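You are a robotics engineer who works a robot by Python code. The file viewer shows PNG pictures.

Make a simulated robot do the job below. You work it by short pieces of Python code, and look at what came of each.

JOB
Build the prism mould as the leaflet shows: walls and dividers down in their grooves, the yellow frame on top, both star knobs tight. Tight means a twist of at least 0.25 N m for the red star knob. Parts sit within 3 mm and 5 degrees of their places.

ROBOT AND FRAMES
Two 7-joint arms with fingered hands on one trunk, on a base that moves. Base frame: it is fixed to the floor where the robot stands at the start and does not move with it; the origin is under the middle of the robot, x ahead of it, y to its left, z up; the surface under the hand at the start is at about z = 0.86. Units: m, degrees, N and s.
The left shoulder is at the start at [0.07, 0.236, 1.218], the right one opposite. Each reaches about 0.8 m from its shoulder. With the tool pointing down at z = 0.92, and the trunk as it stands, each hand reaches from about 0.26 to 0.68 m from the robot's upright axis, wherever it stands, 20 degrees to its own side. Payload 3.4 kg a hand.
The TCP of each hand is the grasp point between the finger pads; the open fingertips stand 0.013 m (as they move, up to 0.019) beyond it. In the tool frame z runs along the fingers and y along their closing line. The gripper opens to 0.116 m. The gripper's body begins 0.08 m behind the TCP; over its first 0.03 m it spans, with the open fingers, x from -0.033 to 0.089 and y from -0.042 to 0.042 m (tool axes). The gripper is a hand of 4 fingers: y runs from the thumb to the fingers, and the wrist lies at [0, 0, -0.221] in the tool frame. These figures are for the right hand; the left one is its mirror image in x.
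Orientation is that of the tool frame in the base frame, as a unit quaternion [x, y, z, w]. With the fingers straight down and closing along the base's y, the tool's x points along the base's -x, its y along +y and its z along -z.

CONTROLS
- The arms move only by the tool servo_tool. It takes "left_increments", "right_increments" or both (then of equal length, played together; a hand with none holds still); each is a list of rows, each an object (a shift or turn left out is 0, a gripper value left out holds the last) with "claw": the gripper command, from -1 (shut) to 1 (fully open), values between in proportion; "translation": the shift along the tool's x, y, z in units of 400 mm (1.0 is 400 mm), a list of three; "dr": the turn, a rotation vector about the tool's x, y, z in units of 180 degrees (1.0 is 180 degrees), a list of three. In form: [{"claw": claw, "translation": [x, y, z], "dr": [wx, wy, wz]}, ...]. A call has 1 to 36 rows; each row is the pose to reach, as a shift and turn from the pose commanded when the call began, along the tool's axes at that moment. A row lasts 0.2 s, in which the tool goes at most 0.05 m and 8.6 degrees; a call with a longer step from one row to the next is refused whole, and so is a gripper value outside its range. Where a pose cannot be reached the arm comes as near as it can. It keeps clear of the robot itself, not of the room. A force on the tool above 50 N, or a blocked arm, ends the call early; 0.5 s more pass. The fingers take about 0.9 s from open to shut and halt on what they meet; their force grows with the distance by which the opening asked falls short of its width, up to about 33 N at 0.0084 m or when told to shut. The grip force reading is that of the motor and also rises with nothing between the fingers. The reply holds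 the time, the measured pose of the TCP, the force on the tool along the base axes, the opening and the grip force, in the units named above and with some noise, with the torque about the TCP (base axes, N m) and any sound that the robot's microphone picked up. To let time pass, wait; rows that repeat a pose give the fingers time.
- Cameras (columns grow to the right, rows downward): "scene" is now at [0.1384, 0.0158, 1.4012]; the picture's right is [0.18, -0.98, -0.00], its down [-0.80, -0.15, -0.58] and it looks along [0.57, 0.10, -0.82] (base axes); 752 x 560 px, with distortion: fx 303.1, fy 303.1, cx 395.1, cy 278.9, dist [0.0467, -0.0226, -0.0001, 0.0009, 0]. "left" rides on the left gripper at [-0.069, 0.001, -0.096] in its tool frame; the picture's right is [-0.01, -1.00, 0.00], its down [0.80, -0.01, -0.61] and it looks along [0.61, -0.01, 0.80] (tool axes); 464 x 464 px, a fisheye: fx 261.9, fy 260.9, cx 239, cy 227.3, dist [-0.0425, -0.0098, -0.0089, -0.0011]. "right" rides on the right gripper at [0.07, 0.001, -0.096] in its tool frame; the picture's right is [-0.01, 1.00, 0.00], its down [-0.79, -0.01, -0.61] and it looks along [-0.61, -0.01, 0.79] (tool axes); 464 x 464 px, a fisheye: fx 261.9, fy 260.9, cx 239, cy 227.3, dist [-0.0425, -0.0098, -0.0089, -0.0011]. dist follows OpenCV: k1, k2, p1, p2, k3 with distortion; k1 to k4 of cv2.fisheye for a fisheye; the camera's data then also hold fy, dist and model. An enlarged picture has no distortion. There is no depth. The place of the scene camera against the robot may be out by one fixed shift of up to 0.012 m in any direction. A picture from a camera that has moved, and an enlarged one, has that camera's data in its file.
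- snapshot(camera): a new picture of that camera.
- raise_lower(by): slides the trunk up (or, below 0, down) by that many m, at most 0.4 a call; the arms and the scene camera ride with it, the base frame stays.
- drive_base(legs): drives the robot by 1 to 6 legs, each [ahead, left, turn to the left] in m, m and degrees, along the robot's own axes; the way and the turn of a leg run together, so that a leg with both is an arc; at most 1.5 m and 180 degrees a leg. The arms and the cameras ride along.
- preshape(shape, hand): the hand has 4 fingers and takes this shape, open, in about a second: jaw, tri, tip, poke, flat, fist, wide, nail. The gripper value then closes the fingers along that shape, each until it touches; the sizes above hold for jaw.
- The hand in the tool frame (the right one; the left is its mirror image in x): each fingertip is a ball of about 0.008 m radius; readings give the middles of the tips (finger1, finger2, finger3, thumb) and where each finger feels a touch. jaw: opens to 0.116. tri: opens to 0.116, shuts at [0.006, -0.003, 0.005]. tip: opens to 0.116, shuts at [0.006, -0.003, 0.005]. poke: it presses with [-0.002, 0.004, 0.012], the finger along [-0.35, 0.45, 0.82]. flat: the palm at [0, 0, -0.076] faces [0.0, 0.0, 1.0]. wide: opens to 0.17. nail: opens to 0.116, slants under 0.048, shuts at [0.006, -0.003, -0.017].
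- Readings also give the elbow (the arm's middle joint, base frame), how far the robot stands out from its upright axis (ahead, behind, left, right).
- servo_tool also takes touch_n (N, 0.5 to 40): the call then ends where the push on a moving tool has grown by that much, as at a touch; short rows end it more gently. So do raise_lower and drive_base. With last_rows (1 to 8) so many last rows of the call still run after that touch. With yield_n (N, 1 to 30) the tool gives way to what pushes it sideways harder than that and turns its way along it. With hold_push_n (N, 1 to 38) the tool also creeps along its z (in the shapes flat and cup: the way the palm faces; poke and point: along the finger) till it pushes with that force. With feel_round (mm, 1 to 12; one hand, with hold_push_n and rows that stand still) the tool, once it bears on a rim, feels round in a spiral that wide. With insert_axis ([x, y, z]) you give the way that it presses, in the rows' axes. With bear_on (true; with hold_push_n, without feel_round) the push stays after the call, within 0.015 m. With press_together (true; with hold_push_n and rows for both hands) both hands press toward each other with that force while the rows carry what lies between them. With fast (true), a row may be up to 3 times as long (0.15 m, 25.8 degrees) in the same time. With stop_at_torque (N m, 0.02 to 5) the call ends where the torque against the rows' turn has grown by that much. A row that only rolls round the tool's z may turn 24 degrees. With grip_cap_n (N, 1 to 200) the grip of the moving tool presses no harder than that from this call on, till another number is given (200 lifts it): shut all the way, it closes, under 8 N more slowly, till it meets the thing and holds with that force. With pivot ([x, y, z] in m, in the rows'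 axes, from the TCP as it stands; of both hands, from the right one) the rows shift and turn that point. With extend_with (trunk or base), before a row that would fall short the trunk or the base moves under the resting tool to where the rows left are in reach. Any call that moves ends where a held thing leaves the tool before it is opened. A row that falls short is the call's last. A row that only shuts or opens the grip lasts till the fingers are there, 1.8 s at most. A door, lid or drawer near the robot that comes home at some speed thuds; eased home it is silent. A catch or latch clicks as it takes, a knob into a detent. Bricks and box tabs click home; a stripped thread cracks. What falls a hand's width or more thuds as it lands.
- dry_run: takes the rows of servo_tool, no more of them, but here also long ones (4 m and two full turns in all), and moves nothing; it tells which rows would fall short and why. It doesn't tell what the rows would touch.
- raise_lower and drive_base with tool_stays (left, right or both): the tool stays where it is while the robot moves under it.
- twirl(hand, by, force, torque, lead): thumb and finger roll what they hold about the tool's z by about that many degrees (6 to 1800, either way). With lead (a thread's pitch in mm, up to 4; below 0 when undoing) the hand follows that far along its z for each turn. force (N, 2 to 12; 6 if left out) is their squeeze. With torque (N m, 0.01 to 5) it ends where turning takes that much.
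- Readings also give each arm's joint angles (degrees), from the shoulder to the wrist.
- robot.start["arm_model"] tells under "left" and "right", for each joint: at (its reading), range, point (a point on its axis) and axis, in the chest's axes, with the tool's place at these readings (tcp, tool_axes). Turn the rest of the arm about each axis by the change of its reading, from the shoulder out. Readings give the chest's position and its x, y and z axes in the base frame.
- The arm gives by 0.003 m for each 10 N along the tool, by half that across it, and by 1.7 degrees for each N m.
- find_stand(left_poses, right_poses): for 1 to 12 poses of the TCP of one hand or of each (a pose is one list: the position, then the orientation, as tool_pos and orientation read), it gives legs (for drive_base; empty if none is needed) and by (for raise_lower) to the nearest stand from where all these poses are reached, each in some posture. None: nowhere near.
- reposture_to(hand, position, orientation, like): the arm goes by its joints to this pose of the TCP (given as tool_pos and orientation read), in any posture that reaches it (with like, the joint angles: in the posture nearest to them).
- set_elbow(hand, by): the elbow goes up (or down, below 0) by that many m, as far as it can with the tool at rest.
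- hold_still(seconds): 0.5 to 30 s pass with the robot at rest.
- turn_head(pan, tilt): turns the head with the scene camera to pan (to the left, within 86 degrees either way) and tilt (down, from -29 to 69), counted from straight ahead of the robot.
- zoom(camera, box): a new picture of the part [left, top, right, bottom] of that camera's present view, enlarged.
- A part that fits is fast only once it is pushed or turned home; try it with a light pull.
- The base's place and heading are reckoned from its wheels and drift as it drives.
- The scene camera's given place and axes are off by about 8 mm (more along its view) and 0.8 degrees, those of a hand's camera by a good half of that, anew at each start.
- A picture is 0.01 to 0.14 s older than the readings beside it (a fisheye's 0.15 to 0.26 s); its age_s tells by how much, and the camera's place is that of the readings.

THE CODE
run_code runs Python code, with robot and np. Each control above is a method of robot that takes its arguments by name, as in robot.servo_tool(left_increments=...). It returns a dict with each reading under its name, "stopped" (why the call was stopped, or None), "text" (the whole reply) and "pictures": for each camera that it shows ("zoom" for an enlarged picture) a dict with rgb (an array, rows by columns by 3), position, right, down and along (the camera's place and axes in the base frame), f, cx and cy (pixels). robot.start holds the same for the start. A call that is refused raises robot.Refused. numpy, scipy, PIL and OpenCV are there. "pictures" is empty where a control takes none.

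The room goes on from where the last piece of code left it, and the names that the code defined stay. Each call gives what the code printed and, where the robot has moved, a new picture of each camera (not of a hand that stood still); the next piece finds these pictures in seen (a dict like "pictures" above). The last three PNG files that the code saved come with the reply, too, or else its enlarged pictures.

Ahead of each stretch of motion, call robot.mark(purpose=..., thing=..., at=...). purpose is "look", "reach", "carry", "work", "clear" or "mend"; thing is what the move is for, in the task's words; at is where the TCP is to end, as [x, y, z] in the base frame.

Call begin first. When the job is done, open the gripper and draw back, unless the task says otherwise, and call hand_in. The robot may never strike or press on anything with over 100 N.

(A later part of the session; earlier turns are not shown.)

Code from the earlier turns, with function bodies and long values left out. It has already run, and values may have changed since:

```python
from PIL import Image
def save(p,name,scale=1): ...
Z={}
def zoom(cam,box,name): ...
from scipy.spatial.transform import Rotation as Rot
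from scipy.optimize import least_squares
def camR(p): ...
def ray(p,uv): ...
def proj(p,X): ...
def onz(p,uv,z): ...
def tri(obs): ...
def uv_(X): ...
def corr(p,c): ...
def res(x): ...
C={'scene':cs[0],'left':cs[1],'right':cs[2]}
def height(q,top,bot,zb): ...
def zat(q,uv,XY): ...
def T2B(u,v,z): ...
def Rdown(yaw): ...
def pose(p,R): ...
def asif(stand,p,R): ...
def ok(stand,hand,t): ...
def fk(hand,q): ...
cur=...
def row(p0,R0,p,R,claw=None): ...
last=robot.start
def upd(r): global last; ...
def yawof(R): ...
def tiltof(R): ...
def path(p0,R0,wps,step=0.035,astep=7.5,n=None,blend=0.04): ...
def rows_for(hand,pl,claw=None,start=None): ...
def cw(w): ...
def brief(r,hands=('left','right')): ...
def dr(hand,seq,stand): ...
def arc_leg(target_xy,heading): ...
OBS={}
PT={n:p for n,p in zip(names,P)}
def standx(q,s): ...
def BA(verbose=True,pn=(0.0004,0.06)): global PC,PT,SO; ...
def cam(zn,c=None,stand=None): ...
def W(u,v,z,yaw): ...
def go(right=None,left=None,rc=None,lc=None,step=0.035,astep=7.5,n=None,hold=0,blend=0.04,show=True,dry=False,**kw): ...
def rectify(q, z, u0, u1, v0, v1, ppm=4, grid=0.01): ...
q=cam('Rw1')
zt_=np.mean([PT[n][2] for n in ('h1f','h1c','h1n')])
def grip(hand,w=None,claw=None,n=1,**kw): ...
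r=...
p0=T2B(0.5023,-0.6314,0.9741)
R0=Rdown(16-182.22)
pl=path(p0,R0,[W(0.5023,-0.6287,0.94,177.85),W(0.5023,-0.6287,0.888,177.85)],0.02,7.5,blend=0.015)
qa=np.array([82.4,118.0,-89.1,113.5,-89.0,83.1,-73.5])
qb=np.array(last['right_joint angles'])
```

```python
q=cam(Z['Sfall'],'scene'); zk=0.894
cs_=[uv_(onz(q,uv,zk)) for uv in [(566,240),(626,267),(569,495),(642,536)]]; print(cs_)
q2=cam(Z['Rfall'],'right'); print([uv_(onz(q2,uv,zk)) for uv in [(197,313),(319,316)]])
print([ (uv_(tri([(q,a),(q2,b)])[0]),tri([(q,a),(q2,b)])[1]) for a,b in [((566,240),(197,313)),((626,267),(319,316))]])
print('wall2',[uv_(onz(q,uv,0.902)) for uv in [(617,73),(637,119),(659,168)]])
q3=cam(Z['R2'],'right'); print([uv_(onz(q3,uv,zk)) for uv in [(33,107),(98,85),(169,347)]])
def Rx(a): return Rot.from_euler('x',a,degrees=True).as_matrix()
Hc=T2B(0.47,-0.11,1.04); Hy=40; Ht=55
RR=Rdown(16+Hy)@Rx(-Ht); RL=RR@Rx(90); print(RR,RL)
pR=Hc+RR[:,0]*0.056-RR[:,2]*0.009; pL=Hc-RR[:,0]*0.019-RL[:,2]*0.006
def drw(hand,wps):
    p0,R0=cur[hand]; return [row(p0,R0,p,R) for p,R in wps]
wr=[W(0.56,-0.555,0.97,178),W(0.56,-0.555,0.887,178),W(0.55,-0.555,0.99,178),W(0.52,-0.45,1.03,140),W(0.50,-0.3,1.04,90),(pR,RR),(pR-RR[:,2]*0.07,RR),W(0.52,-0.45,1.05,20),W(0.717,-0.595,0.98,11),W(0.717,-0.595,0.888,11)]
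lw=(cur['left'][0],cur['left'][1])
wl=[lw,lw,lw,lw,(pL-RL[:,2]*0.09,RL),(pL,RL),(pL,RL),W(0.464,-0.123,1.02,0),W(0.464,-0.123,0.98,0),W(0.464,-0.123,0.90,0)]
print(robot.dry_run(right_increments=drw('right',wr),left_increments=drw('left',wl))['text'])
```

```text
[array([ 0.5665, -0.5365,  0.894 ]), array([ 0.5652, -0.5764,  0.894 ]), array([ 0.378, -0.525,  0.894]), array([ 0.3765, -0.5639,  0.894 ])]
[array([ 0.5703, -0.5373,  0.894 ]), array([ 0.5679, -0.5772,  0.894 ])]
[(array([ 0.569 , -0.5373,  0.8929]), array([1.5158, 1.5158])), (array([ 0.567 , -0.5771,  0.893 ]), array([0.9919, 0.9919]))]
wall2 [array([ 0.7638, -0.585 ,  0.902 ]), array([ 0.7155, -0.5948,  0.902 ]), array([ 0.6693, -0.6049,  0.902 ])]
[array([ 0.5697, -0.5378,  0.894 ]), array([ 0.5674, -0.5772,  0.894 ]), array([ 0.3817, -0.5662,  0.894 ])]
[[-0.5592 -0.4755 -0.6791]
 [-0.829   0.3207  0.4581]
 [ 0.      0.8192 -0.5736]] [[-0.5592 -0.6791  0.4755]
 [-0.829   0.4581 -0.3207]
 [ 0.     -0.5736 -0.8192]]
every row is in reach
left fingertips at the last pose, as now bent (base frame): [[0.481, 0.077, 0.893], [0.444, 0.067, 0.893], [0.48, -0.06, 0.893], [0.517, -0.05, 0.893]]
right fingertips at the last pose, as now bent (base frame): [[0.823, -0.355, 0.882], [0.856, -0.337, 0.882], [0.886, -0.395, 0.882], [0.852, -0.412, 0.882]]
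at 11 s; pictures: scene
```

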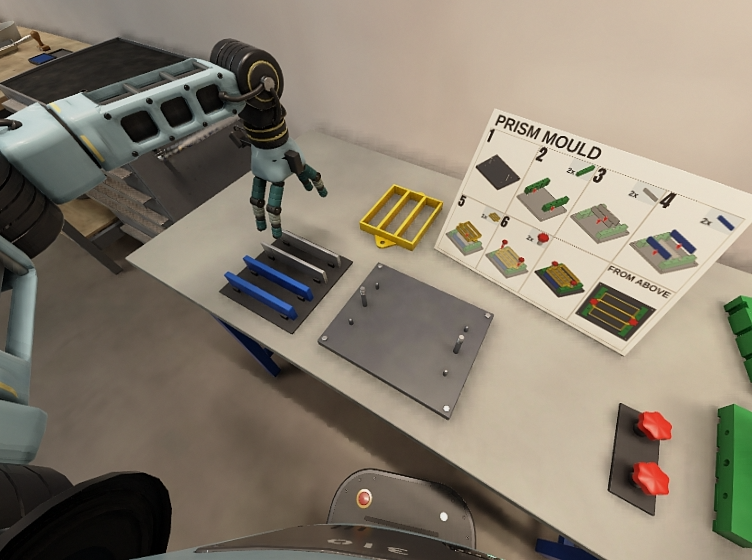

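```python
robot.mark(purpose='mend',thing='green wall that tipped on its side',at=list(map(float,T2B(0.530,-0.5548,0.887))))
wps=[W(0.5017,-0.6282,0.955,178),W(0.530,-0.5548,0.955,176.45)]
pl=path(*cur['right'],wps,0.025,7.5,blend=0.015); print([uv_(p) for p,_ in pl])
cl=[None if p[2]<0.935 else cw(0.08) for p,_ in pl]
r=upd(robot.servo_tool(right_increments=rows_for('right',pl,cl))); brief(r,('right',))
```

```text
[array([ 0.5017, -0.6282,  0.8954]), array([ 0.5017, -0.6282,  0.9131]), array([ 0.5017, -0.6282,  0.9367]), array([ 0.5043, -0.6214,  0.953 ]), array([ 0.5121, -0.6011,  0.955 ]), array([ 0.5206, -0.5791,  0.955 ]), array([ 0.527 , -0.5625,  0.955 ]), array([ 0.53  , -0.5548,  0.955 ])]
t=13.0 stopped=None
 right: uvz=[ 0.5326 -0.555   0.9549] yaw=-183.37 tilt=[-0.47 -0.04] F=[-1.1, 0.1, 0.5] T=[-0.04, -0.01, 0.0] w=0.0806 gf=0.1 q=[82.0, 106.4, -91.4, 116.4, -91.8, 81.2, -57.7]
 right joints allow a turn about the tool's z of: [230.0, -110.0]
at 13 s; pictures: scene, right
```

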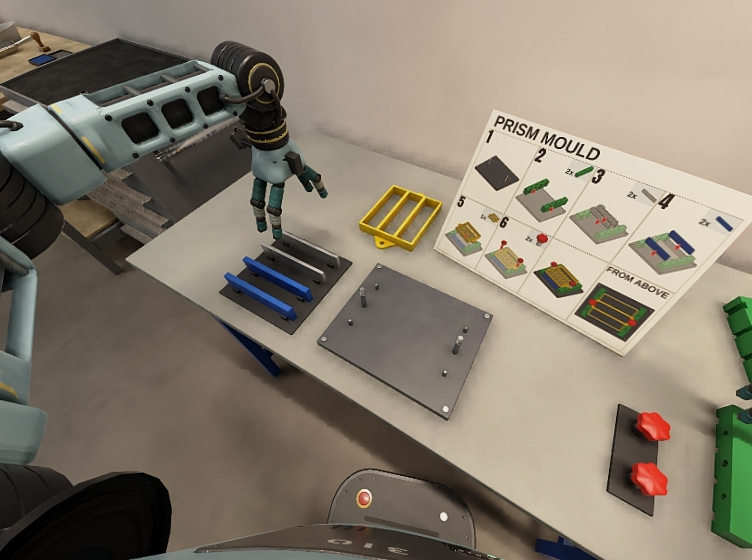

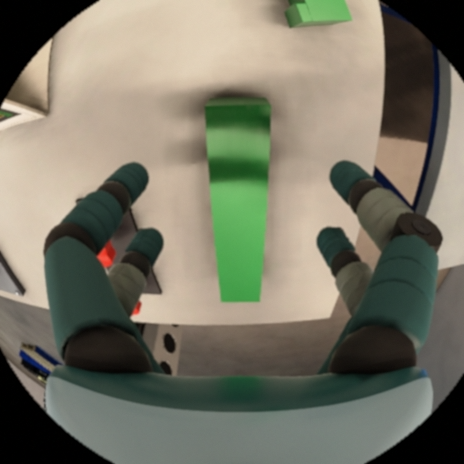

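```python
Z['R3']=seen['right']; q=cam(Z['R3'],'right')
print([uv_(onz(q,uv,0.8935)) for uv in [(206,106),(271,105),(221,301),(259,301)]])
r=go(right=[W(0.531,-0.5550,0.887,176.5)],step=0.017,touch_n=6)
```

```text
[array([ 0.5698, -0.5381,  0.8935]), array([ 0.5678, -0.5767,  0.8935]), array([ 0.3842, -0.5267,  0.8935]), array([ 0.3815, -0.5649,  0.8935])]
t=16.3 stopped=None
 right: uvz=[ 0.5297 -0.5557  0.8856] yaw=-183.94 tilt=[0.13 0.09] F=[0.0, 0.2, -0.1] T=[-0.01, 0.0, 0.01] w=0.0806 gf=0.0 q=[76.6, 103.4, -99.1, 114.0, -96.5, 68.2, -55.7]
 right joints allow a turn about the tool's z of: [220.0, -110.0]
at 16 s; pictures: scene, right
```

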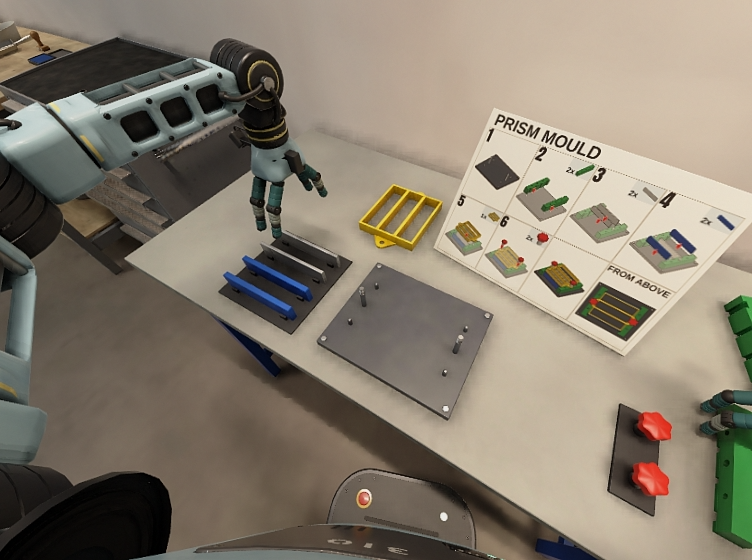

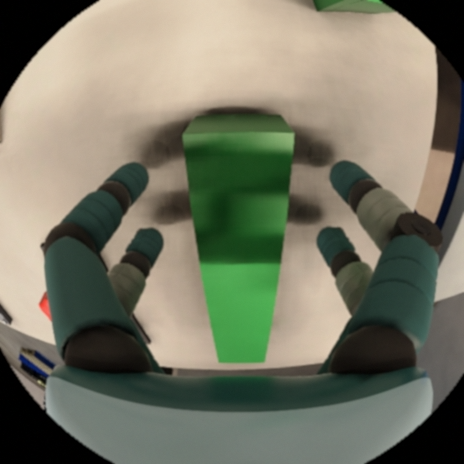

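```python
Z['R4']=seen['right']
r=grip('right',claw=-1)
```

```text
t=18.8 stopped=None
 right: uvz=[ 0.5297 -0.5562  0.8855] yaw=-183.94 tilt=[0.13 0.09] F=[-0.4, 0.1, 0.1] T=[-0.09, 0.09, 0.02] w=0.0348 gf=32.9 q=[76.6, 103.4, -99.1, 114.0, -96.5, 68.3, -55.7]
 right_touch: [[0.0188, 0.0208, 0.0049], [-0.0185, 0.0209, 0.0038], [-0.0183, -0.0192, 0.0046], [0.0188, -0.0188, 0.0039]] | right joints allow a turn about the tool's z of: [220.0, -110.0]
 tips [[0.0195, 0.0259, 0.005], [-0.019, 0.026, 0.0027], [-0.0194, -0.0234, 0.0039], [0.0196, -0.0241, 0.0044]]
at 19 s; pictures: scene, right
```

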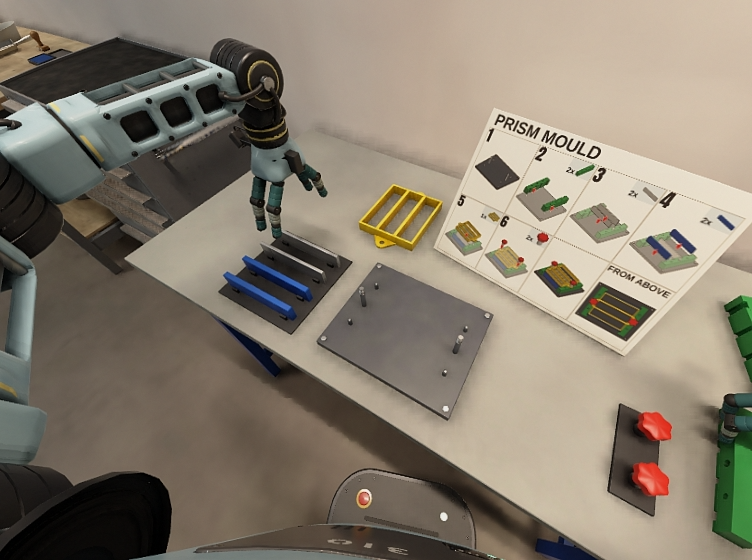

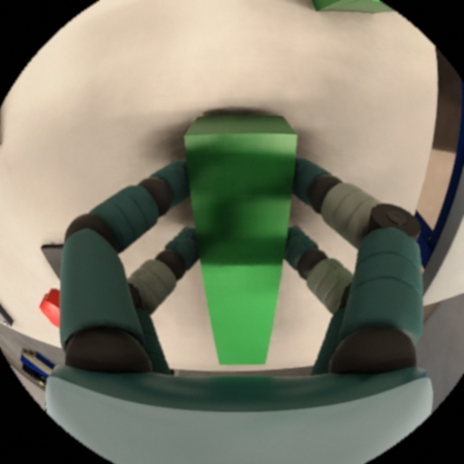

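```python
Z['R5']=seen['right']; POSE={'R5':cur['right']}
r=go(right=[W(0.5297,-0.556,0.945,176.1)],step=0.015,hold=2)
print(r['right_fingertips'])
```

```text
t=21.2 stopped=None
 right: uvz=[ 0.53   -0.5549  0.9462] yaw=-183.94 tilt=[ 0.11 -0.02] F=[-0.6, 0.3, -6.5] T=[0.08, -0.32, -0.02] w=0.035 gf=32.3 q=[79.1, 107.0, -90.4, 117.4, -92.4, 78.8, -56.7]
 right_touch: [[0.0191, 0.0207, 0.0047], [-0.0192, 0.0207, 0.0036], [-0.0197, -0.0192, 0.0043], [0.0188, -0.0191, 0.0045]] | right joints allow a turn about the tool's z of: [230.0, -110.0]
[[0.0195, 0.0259, 0.005], [-0.019, 0.026, 0.0027], [-0.0194, -0.0234, 0.0039], [0.0196, -0.0241, 0.0044]]
at 21 s; pictures: scene, right
```

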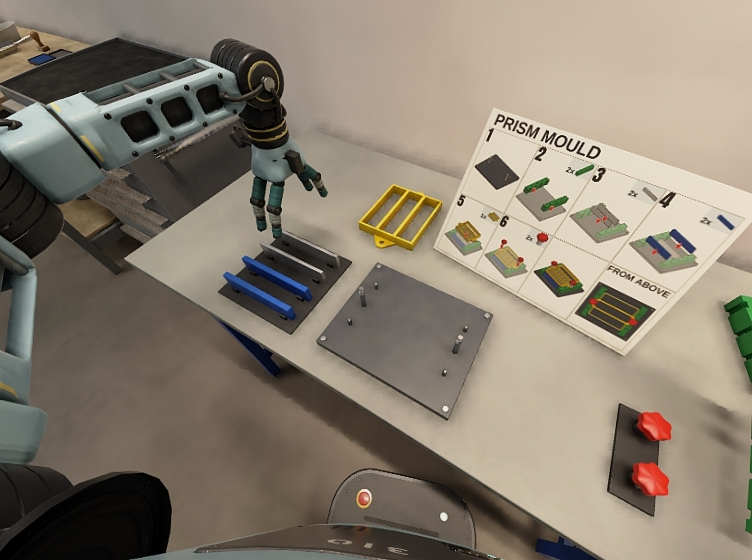

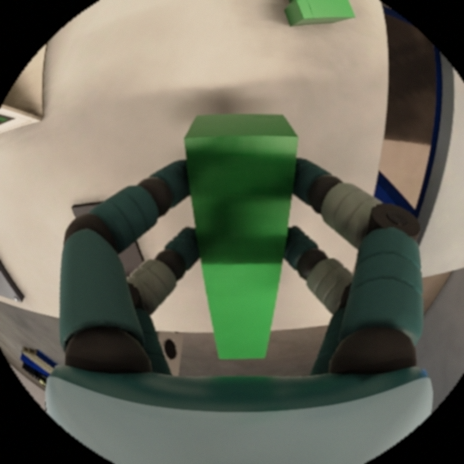

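```python
Z['R6']=seen['right']
wr=[W(0.525,-0.51,1.03,160),(T2B(0.51,-0.33,1.05),Rdown(16+95)@Rx(-25)),(pR,RR)]
wl=[(pL-RL[:,2]*0.10,RL)]
go(right=wr,left=wl,step=0.03,astep=7,dry=True)
N=len(path(*cur['right'],wr,0.03,7)); print(N)
robot.mark(purpose='mend',thing='green wall: pass it upright to the left hand',at=list(map(float,pR)))
r=go(right=wr,left=wl,step=0.03,astep=7,lc=cw(0.07))
```

```text
24 every row is in reach
left fingertips at the last pose, as now bent (base frame): [[0.41, 0.118, 1.085], [0.388, 0.086, 1.085], [0.478, 0.026, 1.161], [0.499, 0.057, 1.161]]
right fingertips at the last pose, as now bent (base frame): [[0.429, -0.033, 1.062], [0.451, -0.002, 1.062], [0.475, -0.018, 1.022], [0.454, -0.049, 1.022]]
24
t=26.6 stopped=None
 right: uvz=[ 0.4305 -0.1499  1.0451] yaw=39.95 tilt=[-30.65  35.75] F=[-0.1, 0.5, -6.9] T=[-0.3, 0.15, 0.01] w=0.035 gf=33.4 q=[76.1, 62.0, -82.5, 116.8, -46.9, 62.8, 109.9]
 left: uvz=[ 0.4442 -0.0519  1.1266] yaw=40.05 tilt=[ 21.22 -25.19] F=[-0.6, 0.6, -0.8] T=[-0.02, 0.02, -0.01] w=0.0686 gf=0.1 q=[97.6, 50.4, -79.2, 127.1, -82.2, 65.5, 10.5]
 right_touch: [[0.0191, 0.0199, 0.004], [-0.0186, 0.0199, 0.0043], [-0.0197, -0.0194, 0.0053], [0.0176, -0.0201, 0.0032]] | left joints allow a turn about the tool's z of: [180.0, -160.0] | right joints allow a turn about the tool's z of: [70.0, -290.0]
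at 27 s; pictures: scene, right, left
```

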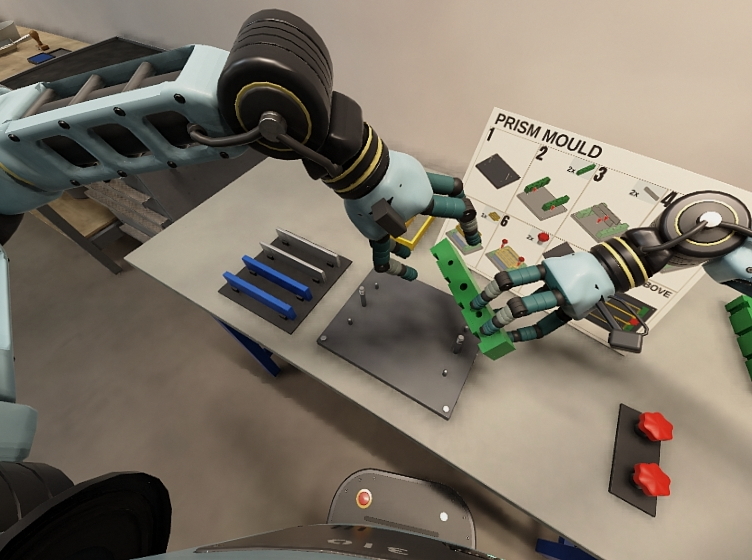

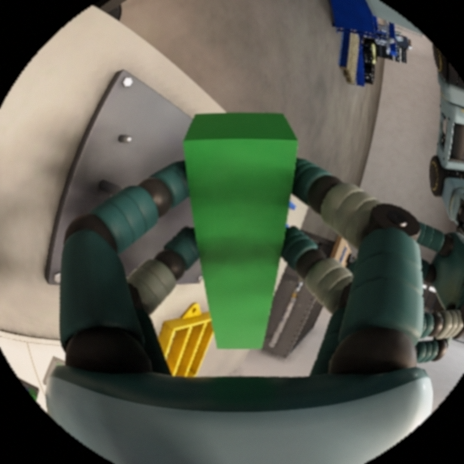

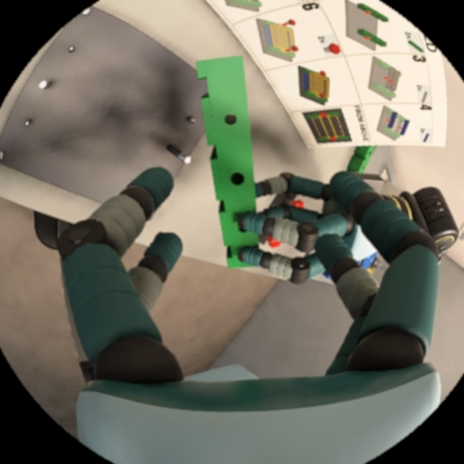

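```python
Z['R7']=seen['right'];Z['L7']=seen['left'];Z['S7']=seen['scene']
zoom('scene',[405,225,565,370],'Sho')
zoom('left',[150,45,310,280],'Lho')
zoom('right',[150,100,335,365],'Rho')
```

```text
at 27 s; pictures: Sho.png, Lho.png, Rho.png
```

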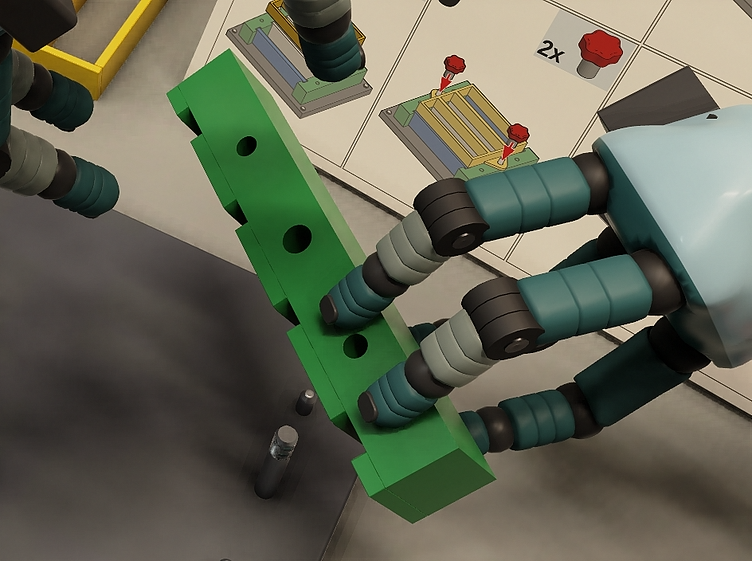

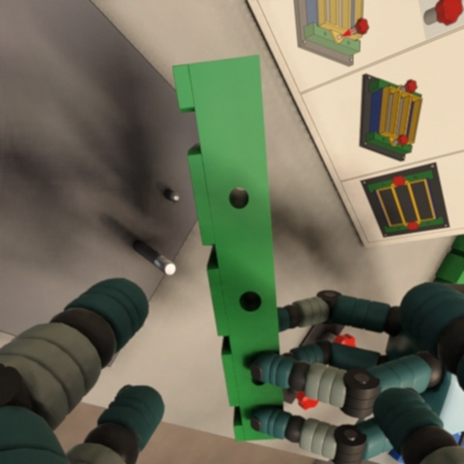

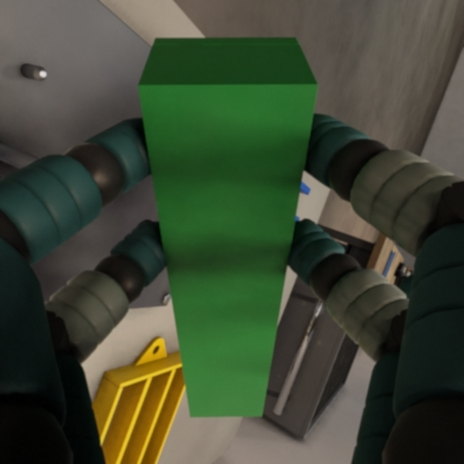

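```python
OBS['Sho']=('scene',1,dict(wA=(246,146),wB=(297,239),wfKT=(230,49),wfGT=(166,95),wnKT=(457,448),wnGT=(369,495),wnKB=(496,478),wnGB=(412,523),sR=(286,436),dRF=(310,394)))
OBS['Lho']=('left',1,dict(wA=(239,198),wB=(250,301),wfKT=(259,55),wfGT=(172,66),wnGT=(235,440),sR=(170,269),dRF=(176,198)))
OBS['Rho']=('right',1,dict(wnKT=(317,84),wnKB=(139,85),wnGT=(296,38),wnGB=(155,39),wfKT=(262,416),dRN=(41,73)))
BA()
def fitpose(model,obs,R0,p0):
    # model: name->xyz ; obs: list of (camera dict,{name:uv})
    def f(x):
        R=R0@Rot.from_rotvec(x[:3]).as_matrix(); r=[]
        for q,o in obs:
            ns=[n for n in o if n in model]; r+=list((np.atleast_2d(proj(q,[R@np.array(model[n])+p0+x[3:] for n in ns]))-np.array([o[n] for n in ns])).ravel())
        return np.array(r)
    s=least_squares(f,np.zeros(6),x_scale=0.001); return p0+s.x[3:],R0@Rot.from_rotvec(s.x[:3]).as_matrix(),np.abs(s.fun).max()
d=lambda a,b:np.linalg.norm(PT[a]-PT[b])*1000
print(d('wfKT','wnKT'),d('wfGT','wnGT'),d('wfKT','wfGT'),d('wnKT','wnGT'),d('wnKT','wnKB'),d('wnGT','wnGB'),d('wA','wB'))
ax=PT['wnKT']-PT['wfKT']+PT['wnGT']-PT['wfGT'];ax/=np.linalg.norm(ax)
gy=PT['wfGT']-PT['wfKT']+PT['wnGT']-PT['wnKT']+PT['wnGB']-PT['wnKB'];gy-=ax*(gy@ax);gy/=np.linalg.norm(gy)
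Rw=np.array([ax,gy,np.cross(ax,gy)]).T
for n in ['wA','wfKT','wfGT','wnKT','wnGT','wnKB','wnGB']: print(n,Rw.T@(PT[n]-PT['wB'])*1000)
print(np.degrees(Rot.from_matrix(cur['left'][1].T@Rw).as_rotvec()),cur['left'][1].T@(PT['wB']-cur['left'][0]))
print(np.degrees(Rot.from_matrix((cur['right'][1]@Rx(90)).T@Rw).as_rotvec()),Rw.T@(cur['right'][0]-PT['wB']))
```

```text
scene [0.73 0.25 0.14] [-10.   -6.3   4. ] sd [0.13 0.11 0.09] [1.4 1.4 0.9]
left [ 0.65  0.07 -0.15] [-4.4  0.2  2.1] sd [0.08 0.1  0.08] [0.8 0.8 0.8]
right [ 0.05 -0.06  0.05] [-0.6  1.7  2.7] sd [0.12 0.1  0.1 ] [0.9 0.8 0.7]
stands {0: array([ 0.0049, -0.0043, -0.0159])} chi 0.56 {'plate': np.float64(1.2), 'Lplate': np.float64(0.7), 'Rplate': np.float64(2.2), 'plateA': np.float64(0.7), 'LplateA': np.float64(0.5), 'RplateA': np.float64(1.1), 'knobs': np.float64(0.6), 'Rknobs': np.float64(0.8), 'g1': np.float64(0.3), 'Rw1': np.float64(0.2), 'Lplate2': np.float64(0.3), 'Lplate2b': np.float64(0.5), 'Lplate2c': np.float64(0.6), 'Sho': np.float64(1.1), 'Lho': np.float64(0.4), 'Rho': np.float64(0.6)}
bFL [0.5474 0.0978 0.8792] [0.7 0.5 0.9]
bFR [ 0.5432 -0.1493  0.8793] [0.9 0.6 0.9]
bNL [0.35   0.1006 0.8793] [0.6 0.6 1. ]
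bNR [ 0.3462 -0.146   0.8793] [0.7 0.7 0.9]
dLF [0.4962 0.0738 0.8914] [0.7 0.5 0.9]
dLN [0.4005 0.0752 0.8913] [0.6 0.5 0.9]
dRF [ 0.493  -0.1235  0.8913] [0.8 0.6 0.9]
dRN [ 0.3973 -0.1223  0.8912] [0.7 0.6 0.9]
sL [0.4481 0.0745 0.9359] [0.6 0.5 0.8]
sR [ 0.445  -0.1228  0.9356] [0.7 0.6 0.9]
k1 [ 0.4641 -0.4171  0.9178] [1.8 1.5 2.6]
k2 [ 0.3896 -0.4154  0.918 ] [1.4 1.6 2.5]
h1f [ 0.5504 -0.6272  0.9011] [0.7 0.9 1.5]
h1c [ 0.5027 -0.6256  0.9012] [0.7 0.9 1.4]
h1n [ 0.4549 -0.6238  0.9012] [0.7 0.9 1.3]
wA [ 0.4914 -0.0663  1.0482] [0.8 0.6 1. ]
wB [ 0.4574 -0.0998  1.0518] [0.8 0.7 0.9]
wfKT [ 0.5327 -0.0413  1.0511] [0.8 0.6 0.9]
wfGT [ 0.5135 -0.0237  1.0326] [0.9 0.6 1.1]
wnKT [ 0.3977 -0.1724  1.0661] [0.7 0.8 0.8]
wnGT [ 0.3792 -0.1551  1.0482] [0.7 0.7 0.8]
wnKB [ 0.4118 -0.1907  1.0346] [0.7 0.7 0.8]
wnGB [ 0.3931 -0.1732  1.0161] [0.7 0.7 0.8]
188.8043125445767 188.4987045429569 31.957645072858455 31.05124286059043 39.06767867765579 39.45791663580922 47.80153863731084
wA [-47.7999  -0.0076  -0.3997]
wfKT [-94.5047 -12.776    0.4905]
wfGT [-94.4542  19.1816   0.4705]
wnKT [ 94.2991 -12.322    0.5733]
wnGT [94.044  18.7277  0.3878]
wnKB [ 94.4493 -12.6314  39.6394]
wnGB [94.0783 18.9805 39.8448]
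[ 0.6646  1.3872 -6.1518] [0.0207 0.0061 0.0871]
[ 1.058   0.5305 -5.6511] [ 0.0535 -0.0075  0.0189]
at 27 s; pictures: none, as the robot has not moved
```

```python
Rg=Rw@Rot.from_euler('z',-0.7,degrees=True).as_matrix()
pg=PT['wB']+Rw@np.array([-0.014,0.0032+0.0008,0.015])
print(uv_(pg),cur['left'][1].T@(pg-cur['left'][0]))
robot.mark(purpose='mend',thing='green wall: take it upright with the left hand',at=list(map(float,pg)))
r=go(left=[(pg-Rg[:,2]*0.045,Rg),(pg,Rg)],step=0.02,blend=0.015,touch_n=5)
print(r['right_force'],r.get('right_touch'),r.get('left_touch'))
```

```text
[ 0.4704 -0.0948  1.0361] [0.0076 0.0114 0.1025]
t=31.4 stopped=None
 left: uvz=[ 0.4698 -0.0942  1.038 ] yaw=44.75 tilt=[ 20.37 -26.35] F=[0.3, -0.4, 0.0] T=[0.02, -0.02, -0.01] w=0.0686 gf=0.0 q=[89.5, 40.9, -88.9, 123.1, -97.9, 56.0, 22.0]
 right_touch: [[0.0191, 0.0207, 0.0045], [-0.0177, 0.0195, 0.0036], [-0.0192, -0.0211, 0.0046], [0.0184, -0.0201, 0.0038]] | left joints allow a turn about the tool's z of: [190.0, -150.0]
[0.6, -0.4, -6.3] [[0.0191, 0.0207, 0.0045], [-0.0177, 0.0195, 0.0036], [-0.0192, -0.0211, 0.0046], [0.0184, -0.0201, 0.0038]] None
at 31 s; pictures: scene, left
```

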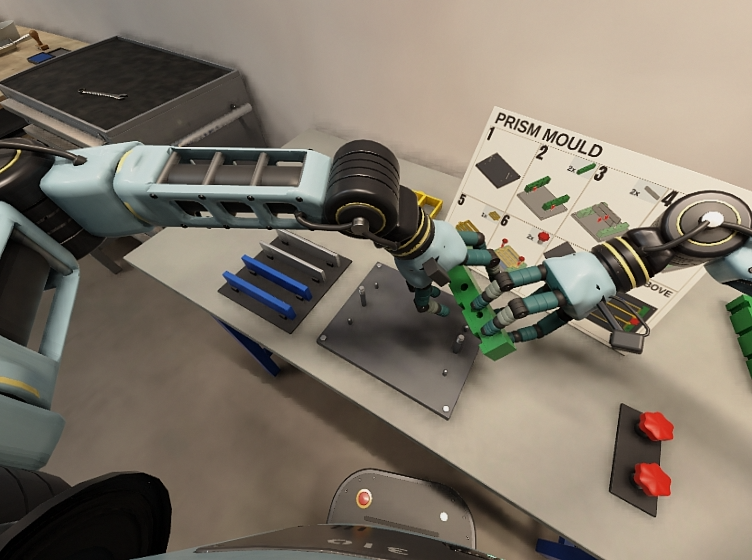

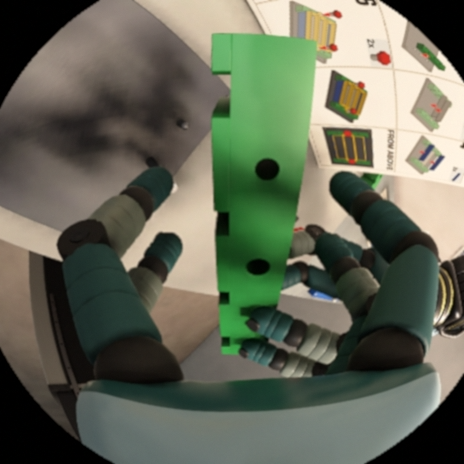

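```python
Z['L8']=seen['left']
WM=dict(wA=(-0.0478,0,0),wB=(0,0,0),wC=(0.0478,0,0),wfKT=(-0.0943,-0.0125,0),wfGT=(-0.0943,0.019,0),wnKT=(0.0943,-0.0125,0),wnGT=(0.0943,0.019,0))
def inhand(hand,p,R): 
    p0,R0=cur[hand]; return R0.T@(p-p0)*1000,np.degrees(Rot.from_matrix(R0.T@R).as_rotvec())
Image.fromarray(Z['L8']['rgb']).resize((1160,1160),Image.BICUBIC).save('a.png')
pw,Rw2,e=fitpose(WM,[(cam(Z['L8'],'left'),dict(wA=(267,169),wB=(258,267),wfKT=(316,41),wfGT=(212,34),wnGT=(222,353)))],Rw,PT['wB']); print(e,inhand('left',pw,Rw2))
```

```text
0.272607183615321 (array([ 16.269 ,  -4.6809, -10.7266]), array([ 3.16  , -0.3536,  0.7569]))
at 31 s; pictures: a.png
```

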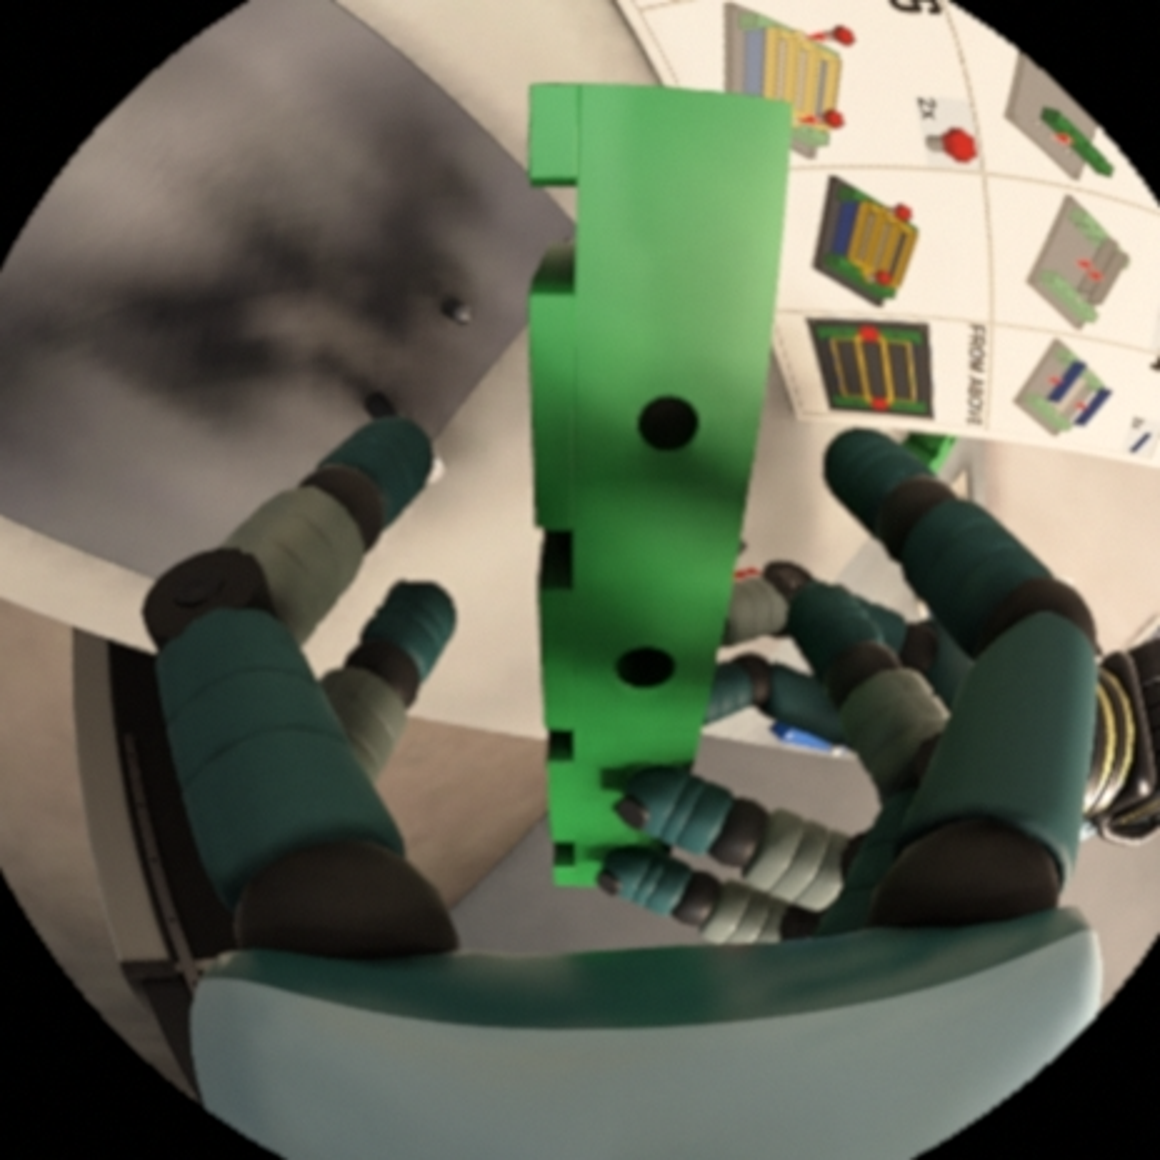

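```python
r=grip('left',claw=-1); print(r['right_force'],r['right_torque'])
```

```text
t=34.1 stopped=None
 left: uvz=[ 0.4702 -0.0948  1.0378] yaw=44.60 tilt=[ 20.27 -26.51] F=[1.6, -2.0, -0.1] T=[0.06, 0.04, -0.06] w=0.0284 gf=32.7 q=[89.4, 40.9, -88.8, 123.0, -97.7, 55.9, 21.7]
 left_touch: [[-0.019, 0.0167, 0.0041], [0.0193, 0.017, 0.0045], [0.0189, -0.0144, 0.004], [-0.0191, -0.015, 0.0032]] | right_touch: [[0.0174, 0.0197, 0.0043], [-0.0178, 0.0194, 0.0042], [-0.0186, -0.0214, 0.0043], [0.0186, -0.0202, 0.0039]] | left joints allow a turn about the tool's z of: [190.0, -150.0]
 tips [[-0.019, 0.0211, 0.004], [0.0191, 0.0212, 0.0042], [0.0189, -0.0193, 0.0045], [-0.019, -0.0202, 0.003]]
[-1.3, 1.0, -4.2] [-0.26, 0.04, 0.13]
at 34 s; pictures: scene, left
```

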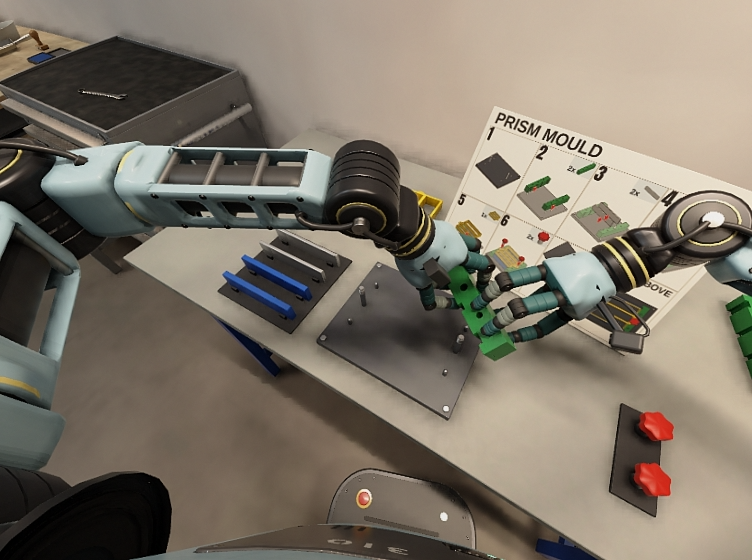

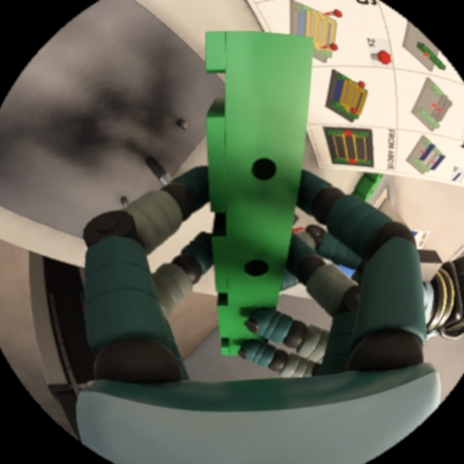

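```python
r=grip('right',w=0.066); print(r['left_force'],r.get('left_touch'))
p0,R0=cur['right']
wr=[(p0-R0[:,2]*0.07,R0),W(0.52,-0.44,1.06,20),W(0.7150,-0.5915,0.975,12)]
pL0,RL0=cur['left']
plR=path(p0,R0,wr,0.035,7.5,blend=0.025); N=len(plR); print(N)
plL=[(pL0,RL0)]*4+path(pL0,RL0,[W(0.461,-0.120,0.985,-0.85)],n=N-4)
args=dict(right_increments=rows_for('right',plR),left_increments=rows_for('left',plL))
dd=robot.dry_run(**args)['text']; print(dd)
if r['stopped'] is None and dd.startswith('every') and r.get('left_touch') and len(r['left_touch'])==4:
    robot.mark(purpose='carry',thing='first green wall to the right stud',at=list(map(float,T2B(0.461,-0.120,0.907))))
    r=upd(robot.servo_tool(**args)); brief(r)
```

```text
t=35.5 stopped=None
 right: uvz=[ 0.4299 -0.1501  1.0438] yaw=40.23 tilt=[-30.42  35.8 ] F=[-0.1, -0.3, -0.8] T=[0.03, -0.03, -0.02] w=0.0657 gf=0.1 q=[76.2, 62.2, -82.3, 117.2, -47.2, 62.8, 109.6]
 left_touch: [[-0.0191, 0.0164, 0.0033], [0.0189, 0.0168, 0.0037], [0.0196, -0.015, 0.0036], [-0.0184, -0.0149, 0.0025]] | right joints allow a turn about the tool's z of: [70.0, -290.0]
 tips [[0.0192, 0.0414, 0.0057], [-0.0186, 0.041, 0.0045], [-0.0189, -0.0417, 0.0051], [0.0192, -0.0407, 0.0032]]
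[0.1, 0.2, 0.6] [[-0.0191, 0.0164, 0.0033], [0.0189, 0.0168, 0.0037], [0.0196, -0.015, 0.0036], [-0.0184, -0.0149, 0.0025]]
20
every row is in reach
left fingertips at the last pose, as now bent (base frame): [[0.489, 0.038, 0.982], [0.452, 0.029, 0.982], [0.463, -0.011, 0.982], [0.5, -0.002, 0.983]]
right fingertips at the last pose, as now bent (base frame): [[0.815, -0.346, 0.972], [0.849, -0.328, 0.972], [0.888, -0.402, 0.972], [0.854, -0.418, 0.973]]
t=40.1 stopped=None
 left: uvz=[ 0.4628 -0.1213  0.9837] yaw=-0.83 tilt=[0. 0.] F=[0.3, -0.7, -0.1] T=[0.08, -0.05, 0.0] w=0.0284 gf=32.6 q=[94.8, 9.7, -96.5, 96.6, -86.1, 83.7, -23.3]
 right: uvz=[ 0.7155 -0.5946  0.9778] yaw=12.02 tilt=[0.23 0.11] F=[0.1, -0.6, 0.0] T=[0.0, -0.03, -0.02] w=0.0659 gf=0.0 q=[82.3, 70.9, -82.1, 59.3, -92.5, 88.8, 85.1]
 left_touch: [[-0.0188, 0.0167, 0.004], [0.0186, 0.017, 0.0041], [0.0195, -0.0157, 0.0039], [-0.019, -0.0144, 0.0021]] | left joints allow a turn about the tool's z of: [140.0, -200.0] | right joints allow a turn about the tool's z of: [80.0, -250.0]
at 40 s; pictures: scene, right, left
```

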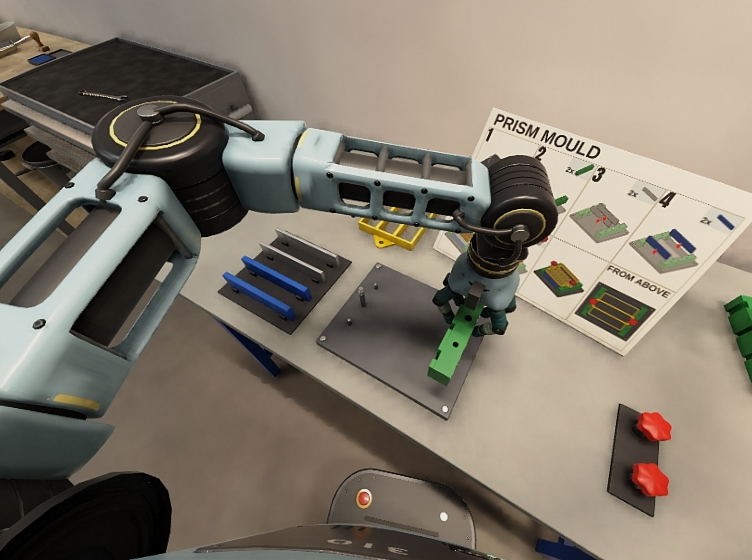

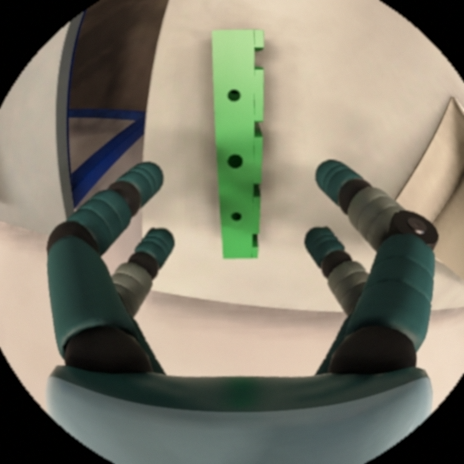

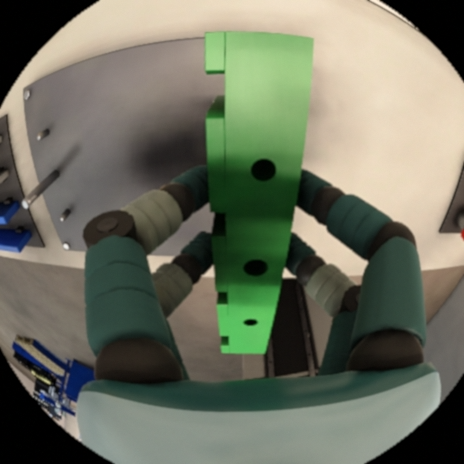

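```python
Z['L9']=seen['left'];Z['R9']=seen['right'];Z['S9']=seen['scene']
zoom('scene',[305,255,505,425],'S9z')
zoom('left',[190,140,320,365],'L9z')
zoom('left',[10,80,130,260],'L9p')
```

```text
at 40 s; pictures: S9z.png, L9z.png, L9p.png
```

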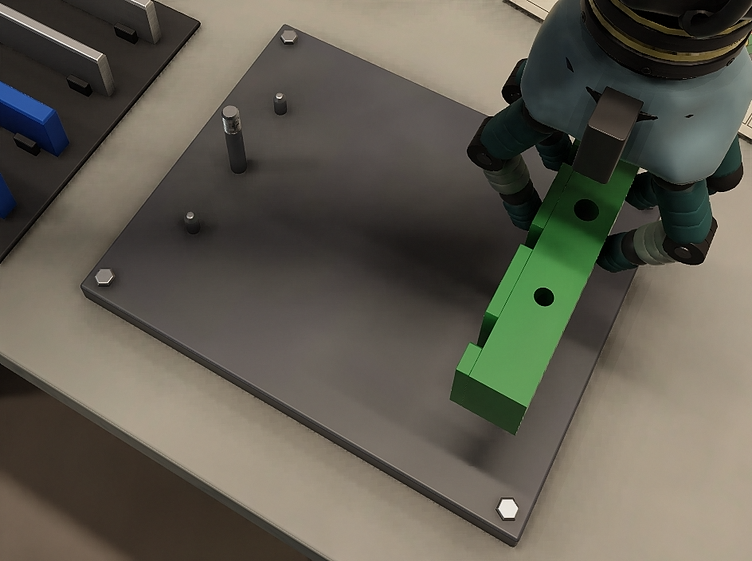

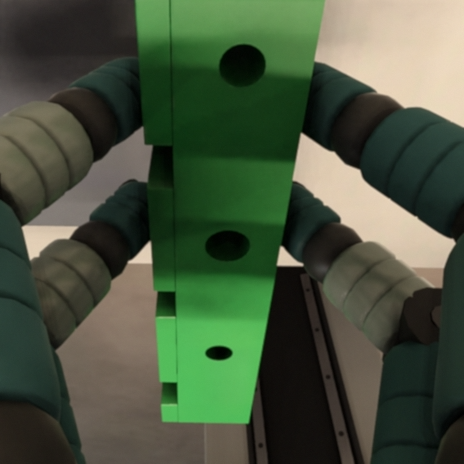

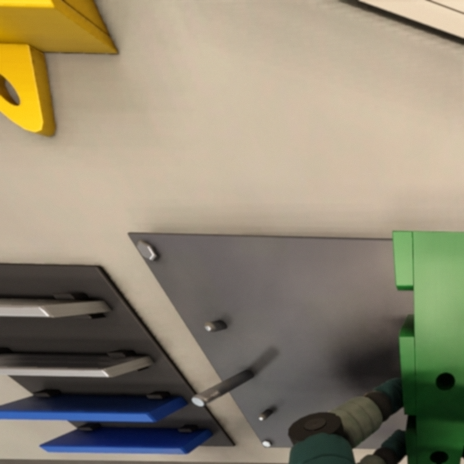

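```python
OBS['S9z']=('scene',1,dict(bFL=(289,37),bNL=(104,277),bNR=(508,508),dLF=(280,96),dLN=(190,215),sL=(231,111),xB=(586,209),xC=(544,297),xnG=(453,371),xnK=(527,406)))
OBS['L9z']=('left',1,dict(xA=(242,65),xB=(227,245),xC=(218,352),xnG=(162,421),xnK=(249,423)))
OBS['L9p']=('left',1,dict(bFL=(146,250),dLF=(209,328),sL=(198,402),dLN=(261,418),bNL=(266,443),xA=(446,381),xB=(439,457)))
BA()
WM.update(wnKB=(0.0943,-0.0125,0.0395),wnGB=(0.0943,0.019,0.0395),wfKB=(-0.0943,-0.0125,0.0395),wfGB=(-0.0943,0.019,0.0395))
def camp(zn): return corr(Z[zn],C[OBS[zn][0]]+PC[zn])
oS=(camp('S9z'),dict(wB=(586,209),wC=(544,297),wnGT=(453,371),wnKT=(527,406),wnGB=(450,399),wnKB=(517,434)))
oL=[(camp('L9z'),dict(wA=(242,65),wB=(227,245),wC=(218,352),wnGT=(162,421),wnKT=(249,423))),(cam(Z['L9'],'left'),dict(wfKT=(313,38),wfGT=(205,32)))]
for ob in ([oS],oL,oL+[oS]):
    pw,Rw,e=fitpose(WM,ob,cur['left'][1],cur['left'][0]); print(round(e,1),*inhand('left',pw,Rw),uv_(pw),yawof(Rw)-16,tiltof(Rw))
```

```text
code18:41: RuntimeWarning: invalid value encountered in sqrt
  sd=np.sqrt(np.diag(np.linalg.inv(s.jac.T@s.jac))); sdp=dict(zip(pts,sd[c:].reshape(-1,3)))
scene [0.73 0.25 0.14] [-10.   -6.3   4. ] sd [0.12 0.1  0.07] [1.  1.2 0.8]
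left [ 0.65  0.07 -0.15] [-4.4  0.2  2.1] sd [0.07 0.05 0.06] [nan nan 0.7]
right [ 0.05 -0.06  0.05] [-0.6  1.7  2.7] sd [0.1  0.09 0.09] [0.6 0.7 0.6]
stands {0: array([ 0.0049, -0.0043, -0.0159])} chi 1.42 {'plate': np.float64(4.6), 'Lplate': np.float64(0.9), 'Rplate': np.float64(4.5), 'plateA': np.float64(2.0), 'LplateA': np.float64(0.9), 'RplateA': np.float64(2.8), 'knobs': np.float64(2.4), 'Rknobs': np.float64(1.2), 'g1': np.float64(1.9), 'Rw1': np.float64(0.4), 'Lplate2': np.float64(1.0), 'Lplate2b': np.float64(1.1), 'Lplate2c': np.float64(1.7), 'Sho': np.float64(3.4), 'Lho': np.float64(0.8), 'Rho': np.float64(1.1), 'S9z': np.float64(2.2), 'L9z': np.float64(1.7), 'L9p': np.float64(2.3)}
bFL [0.5474 0.0978 0.8792] [0.4 0.5 0.6]
bFR [ 0.5432 -0.1493  0.8793] [0.5 0.5 0.6]
bNL [0.35   0.1006 0.8793] [0.4 0.5 0.6]
bNR [ 0.3462 -0.146   0.8793] [0.4 0.4 0.6]
dLF [0.4962 0.0738 0.8914] [0.4 0.4 0.5]
dLN [0.4005 0.0752 0.8913] [0.4 0.4 0.5]
dRF [ 0.493  -0.1235  0.8913] [0.5 0.4 0.5]
dRN [ 0.3973 -0.1223  0.8912] [0.4 0.4 0.5]
sL [0.4481 0.0745 0.9359] [0.3 0.4 0.5]
sR [ 0.445  -0.1228  0.9356] [0.4 0.4 0.5]
k1 [ 0.4641 -0.4171  0.9178] [1.6 1.4 2.5]
k2 [ 0.3896 -0.4154  0.918 ] [1.2 1.4 2.5]
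h1f [ 0.5504 -0.6272  0.9011] [0.6 0.7 1.4]
h1c [ 0.5027 -0.6256  0.9012] [0.7 0.7 1.3]
h1n [ 0.4549 -0.6238  0.9012] [0.7 0.7 1.2]
wA [ 0.4914 -0.0663  1.0482] [0.5 0.4 0.7]
wB [ 0.4574 -0.0998  1.0518] [0.5 0.4 0.6]
wfKT [ 0.5327 -0.0413  1.0511] [0.5 0.5 0.6]
wfGT [ 0.5135 -0.0237  1.0326] [0.6 0.4 0.8]
wnKT [ 0.3977 -0.1724  1.0661] [0.5 0.4 0.6]
wnGT [ 0.3792 -0.1551  1.0482] [0.5 0.4 0.5]
wnKB [ 0.4118 -0.1907  1.0346] [0.5 0.4 0.6]
wnGB [ 0.3931 -0.1732  1.0161] [0.5 0.4 0.6]
xB [ 0.4472 -0.123   0.998 ] [0.4 0.2 0.5]
xC [ 0.3993 -0.1223  0.9962] [0.5 0.3 0.6]
xnG [ 0.3518 -0.1023  0.9942] [0.5 0.3 0.6]
xnK [ 0.3527 -0.1344  0.9953] [0.5 0.3 0.6]
xA [ 0.5296 -0.116   1.0789] [1.7 0.1 nan]
1.9 [ 16.99    -2.1996 -17.0943] [ 1.5151 -2.4339 -0.0084] [ 0.4458 -0.1232  1.0008] -0.78522023998128 [ 2.4109 -1.5492]
1.6 [ 16.7416  -2.0142 -13.2202] [ 0.8431 -1.4544  0.2759] [ 0.446  -0.123   0.9969] -1.0910913388790835 [ 1.4398 -0.8673]
2.1 [ 16.2211  -2.0543 -13.9437] [ 1.8077 -1.7101  0.1586] [ 0.4466 -0.1231  0.9976] -0.9575382950169473 [ 1.6808 -1.8339]
at 40 s; pictures: none, as the robot has not moved
```

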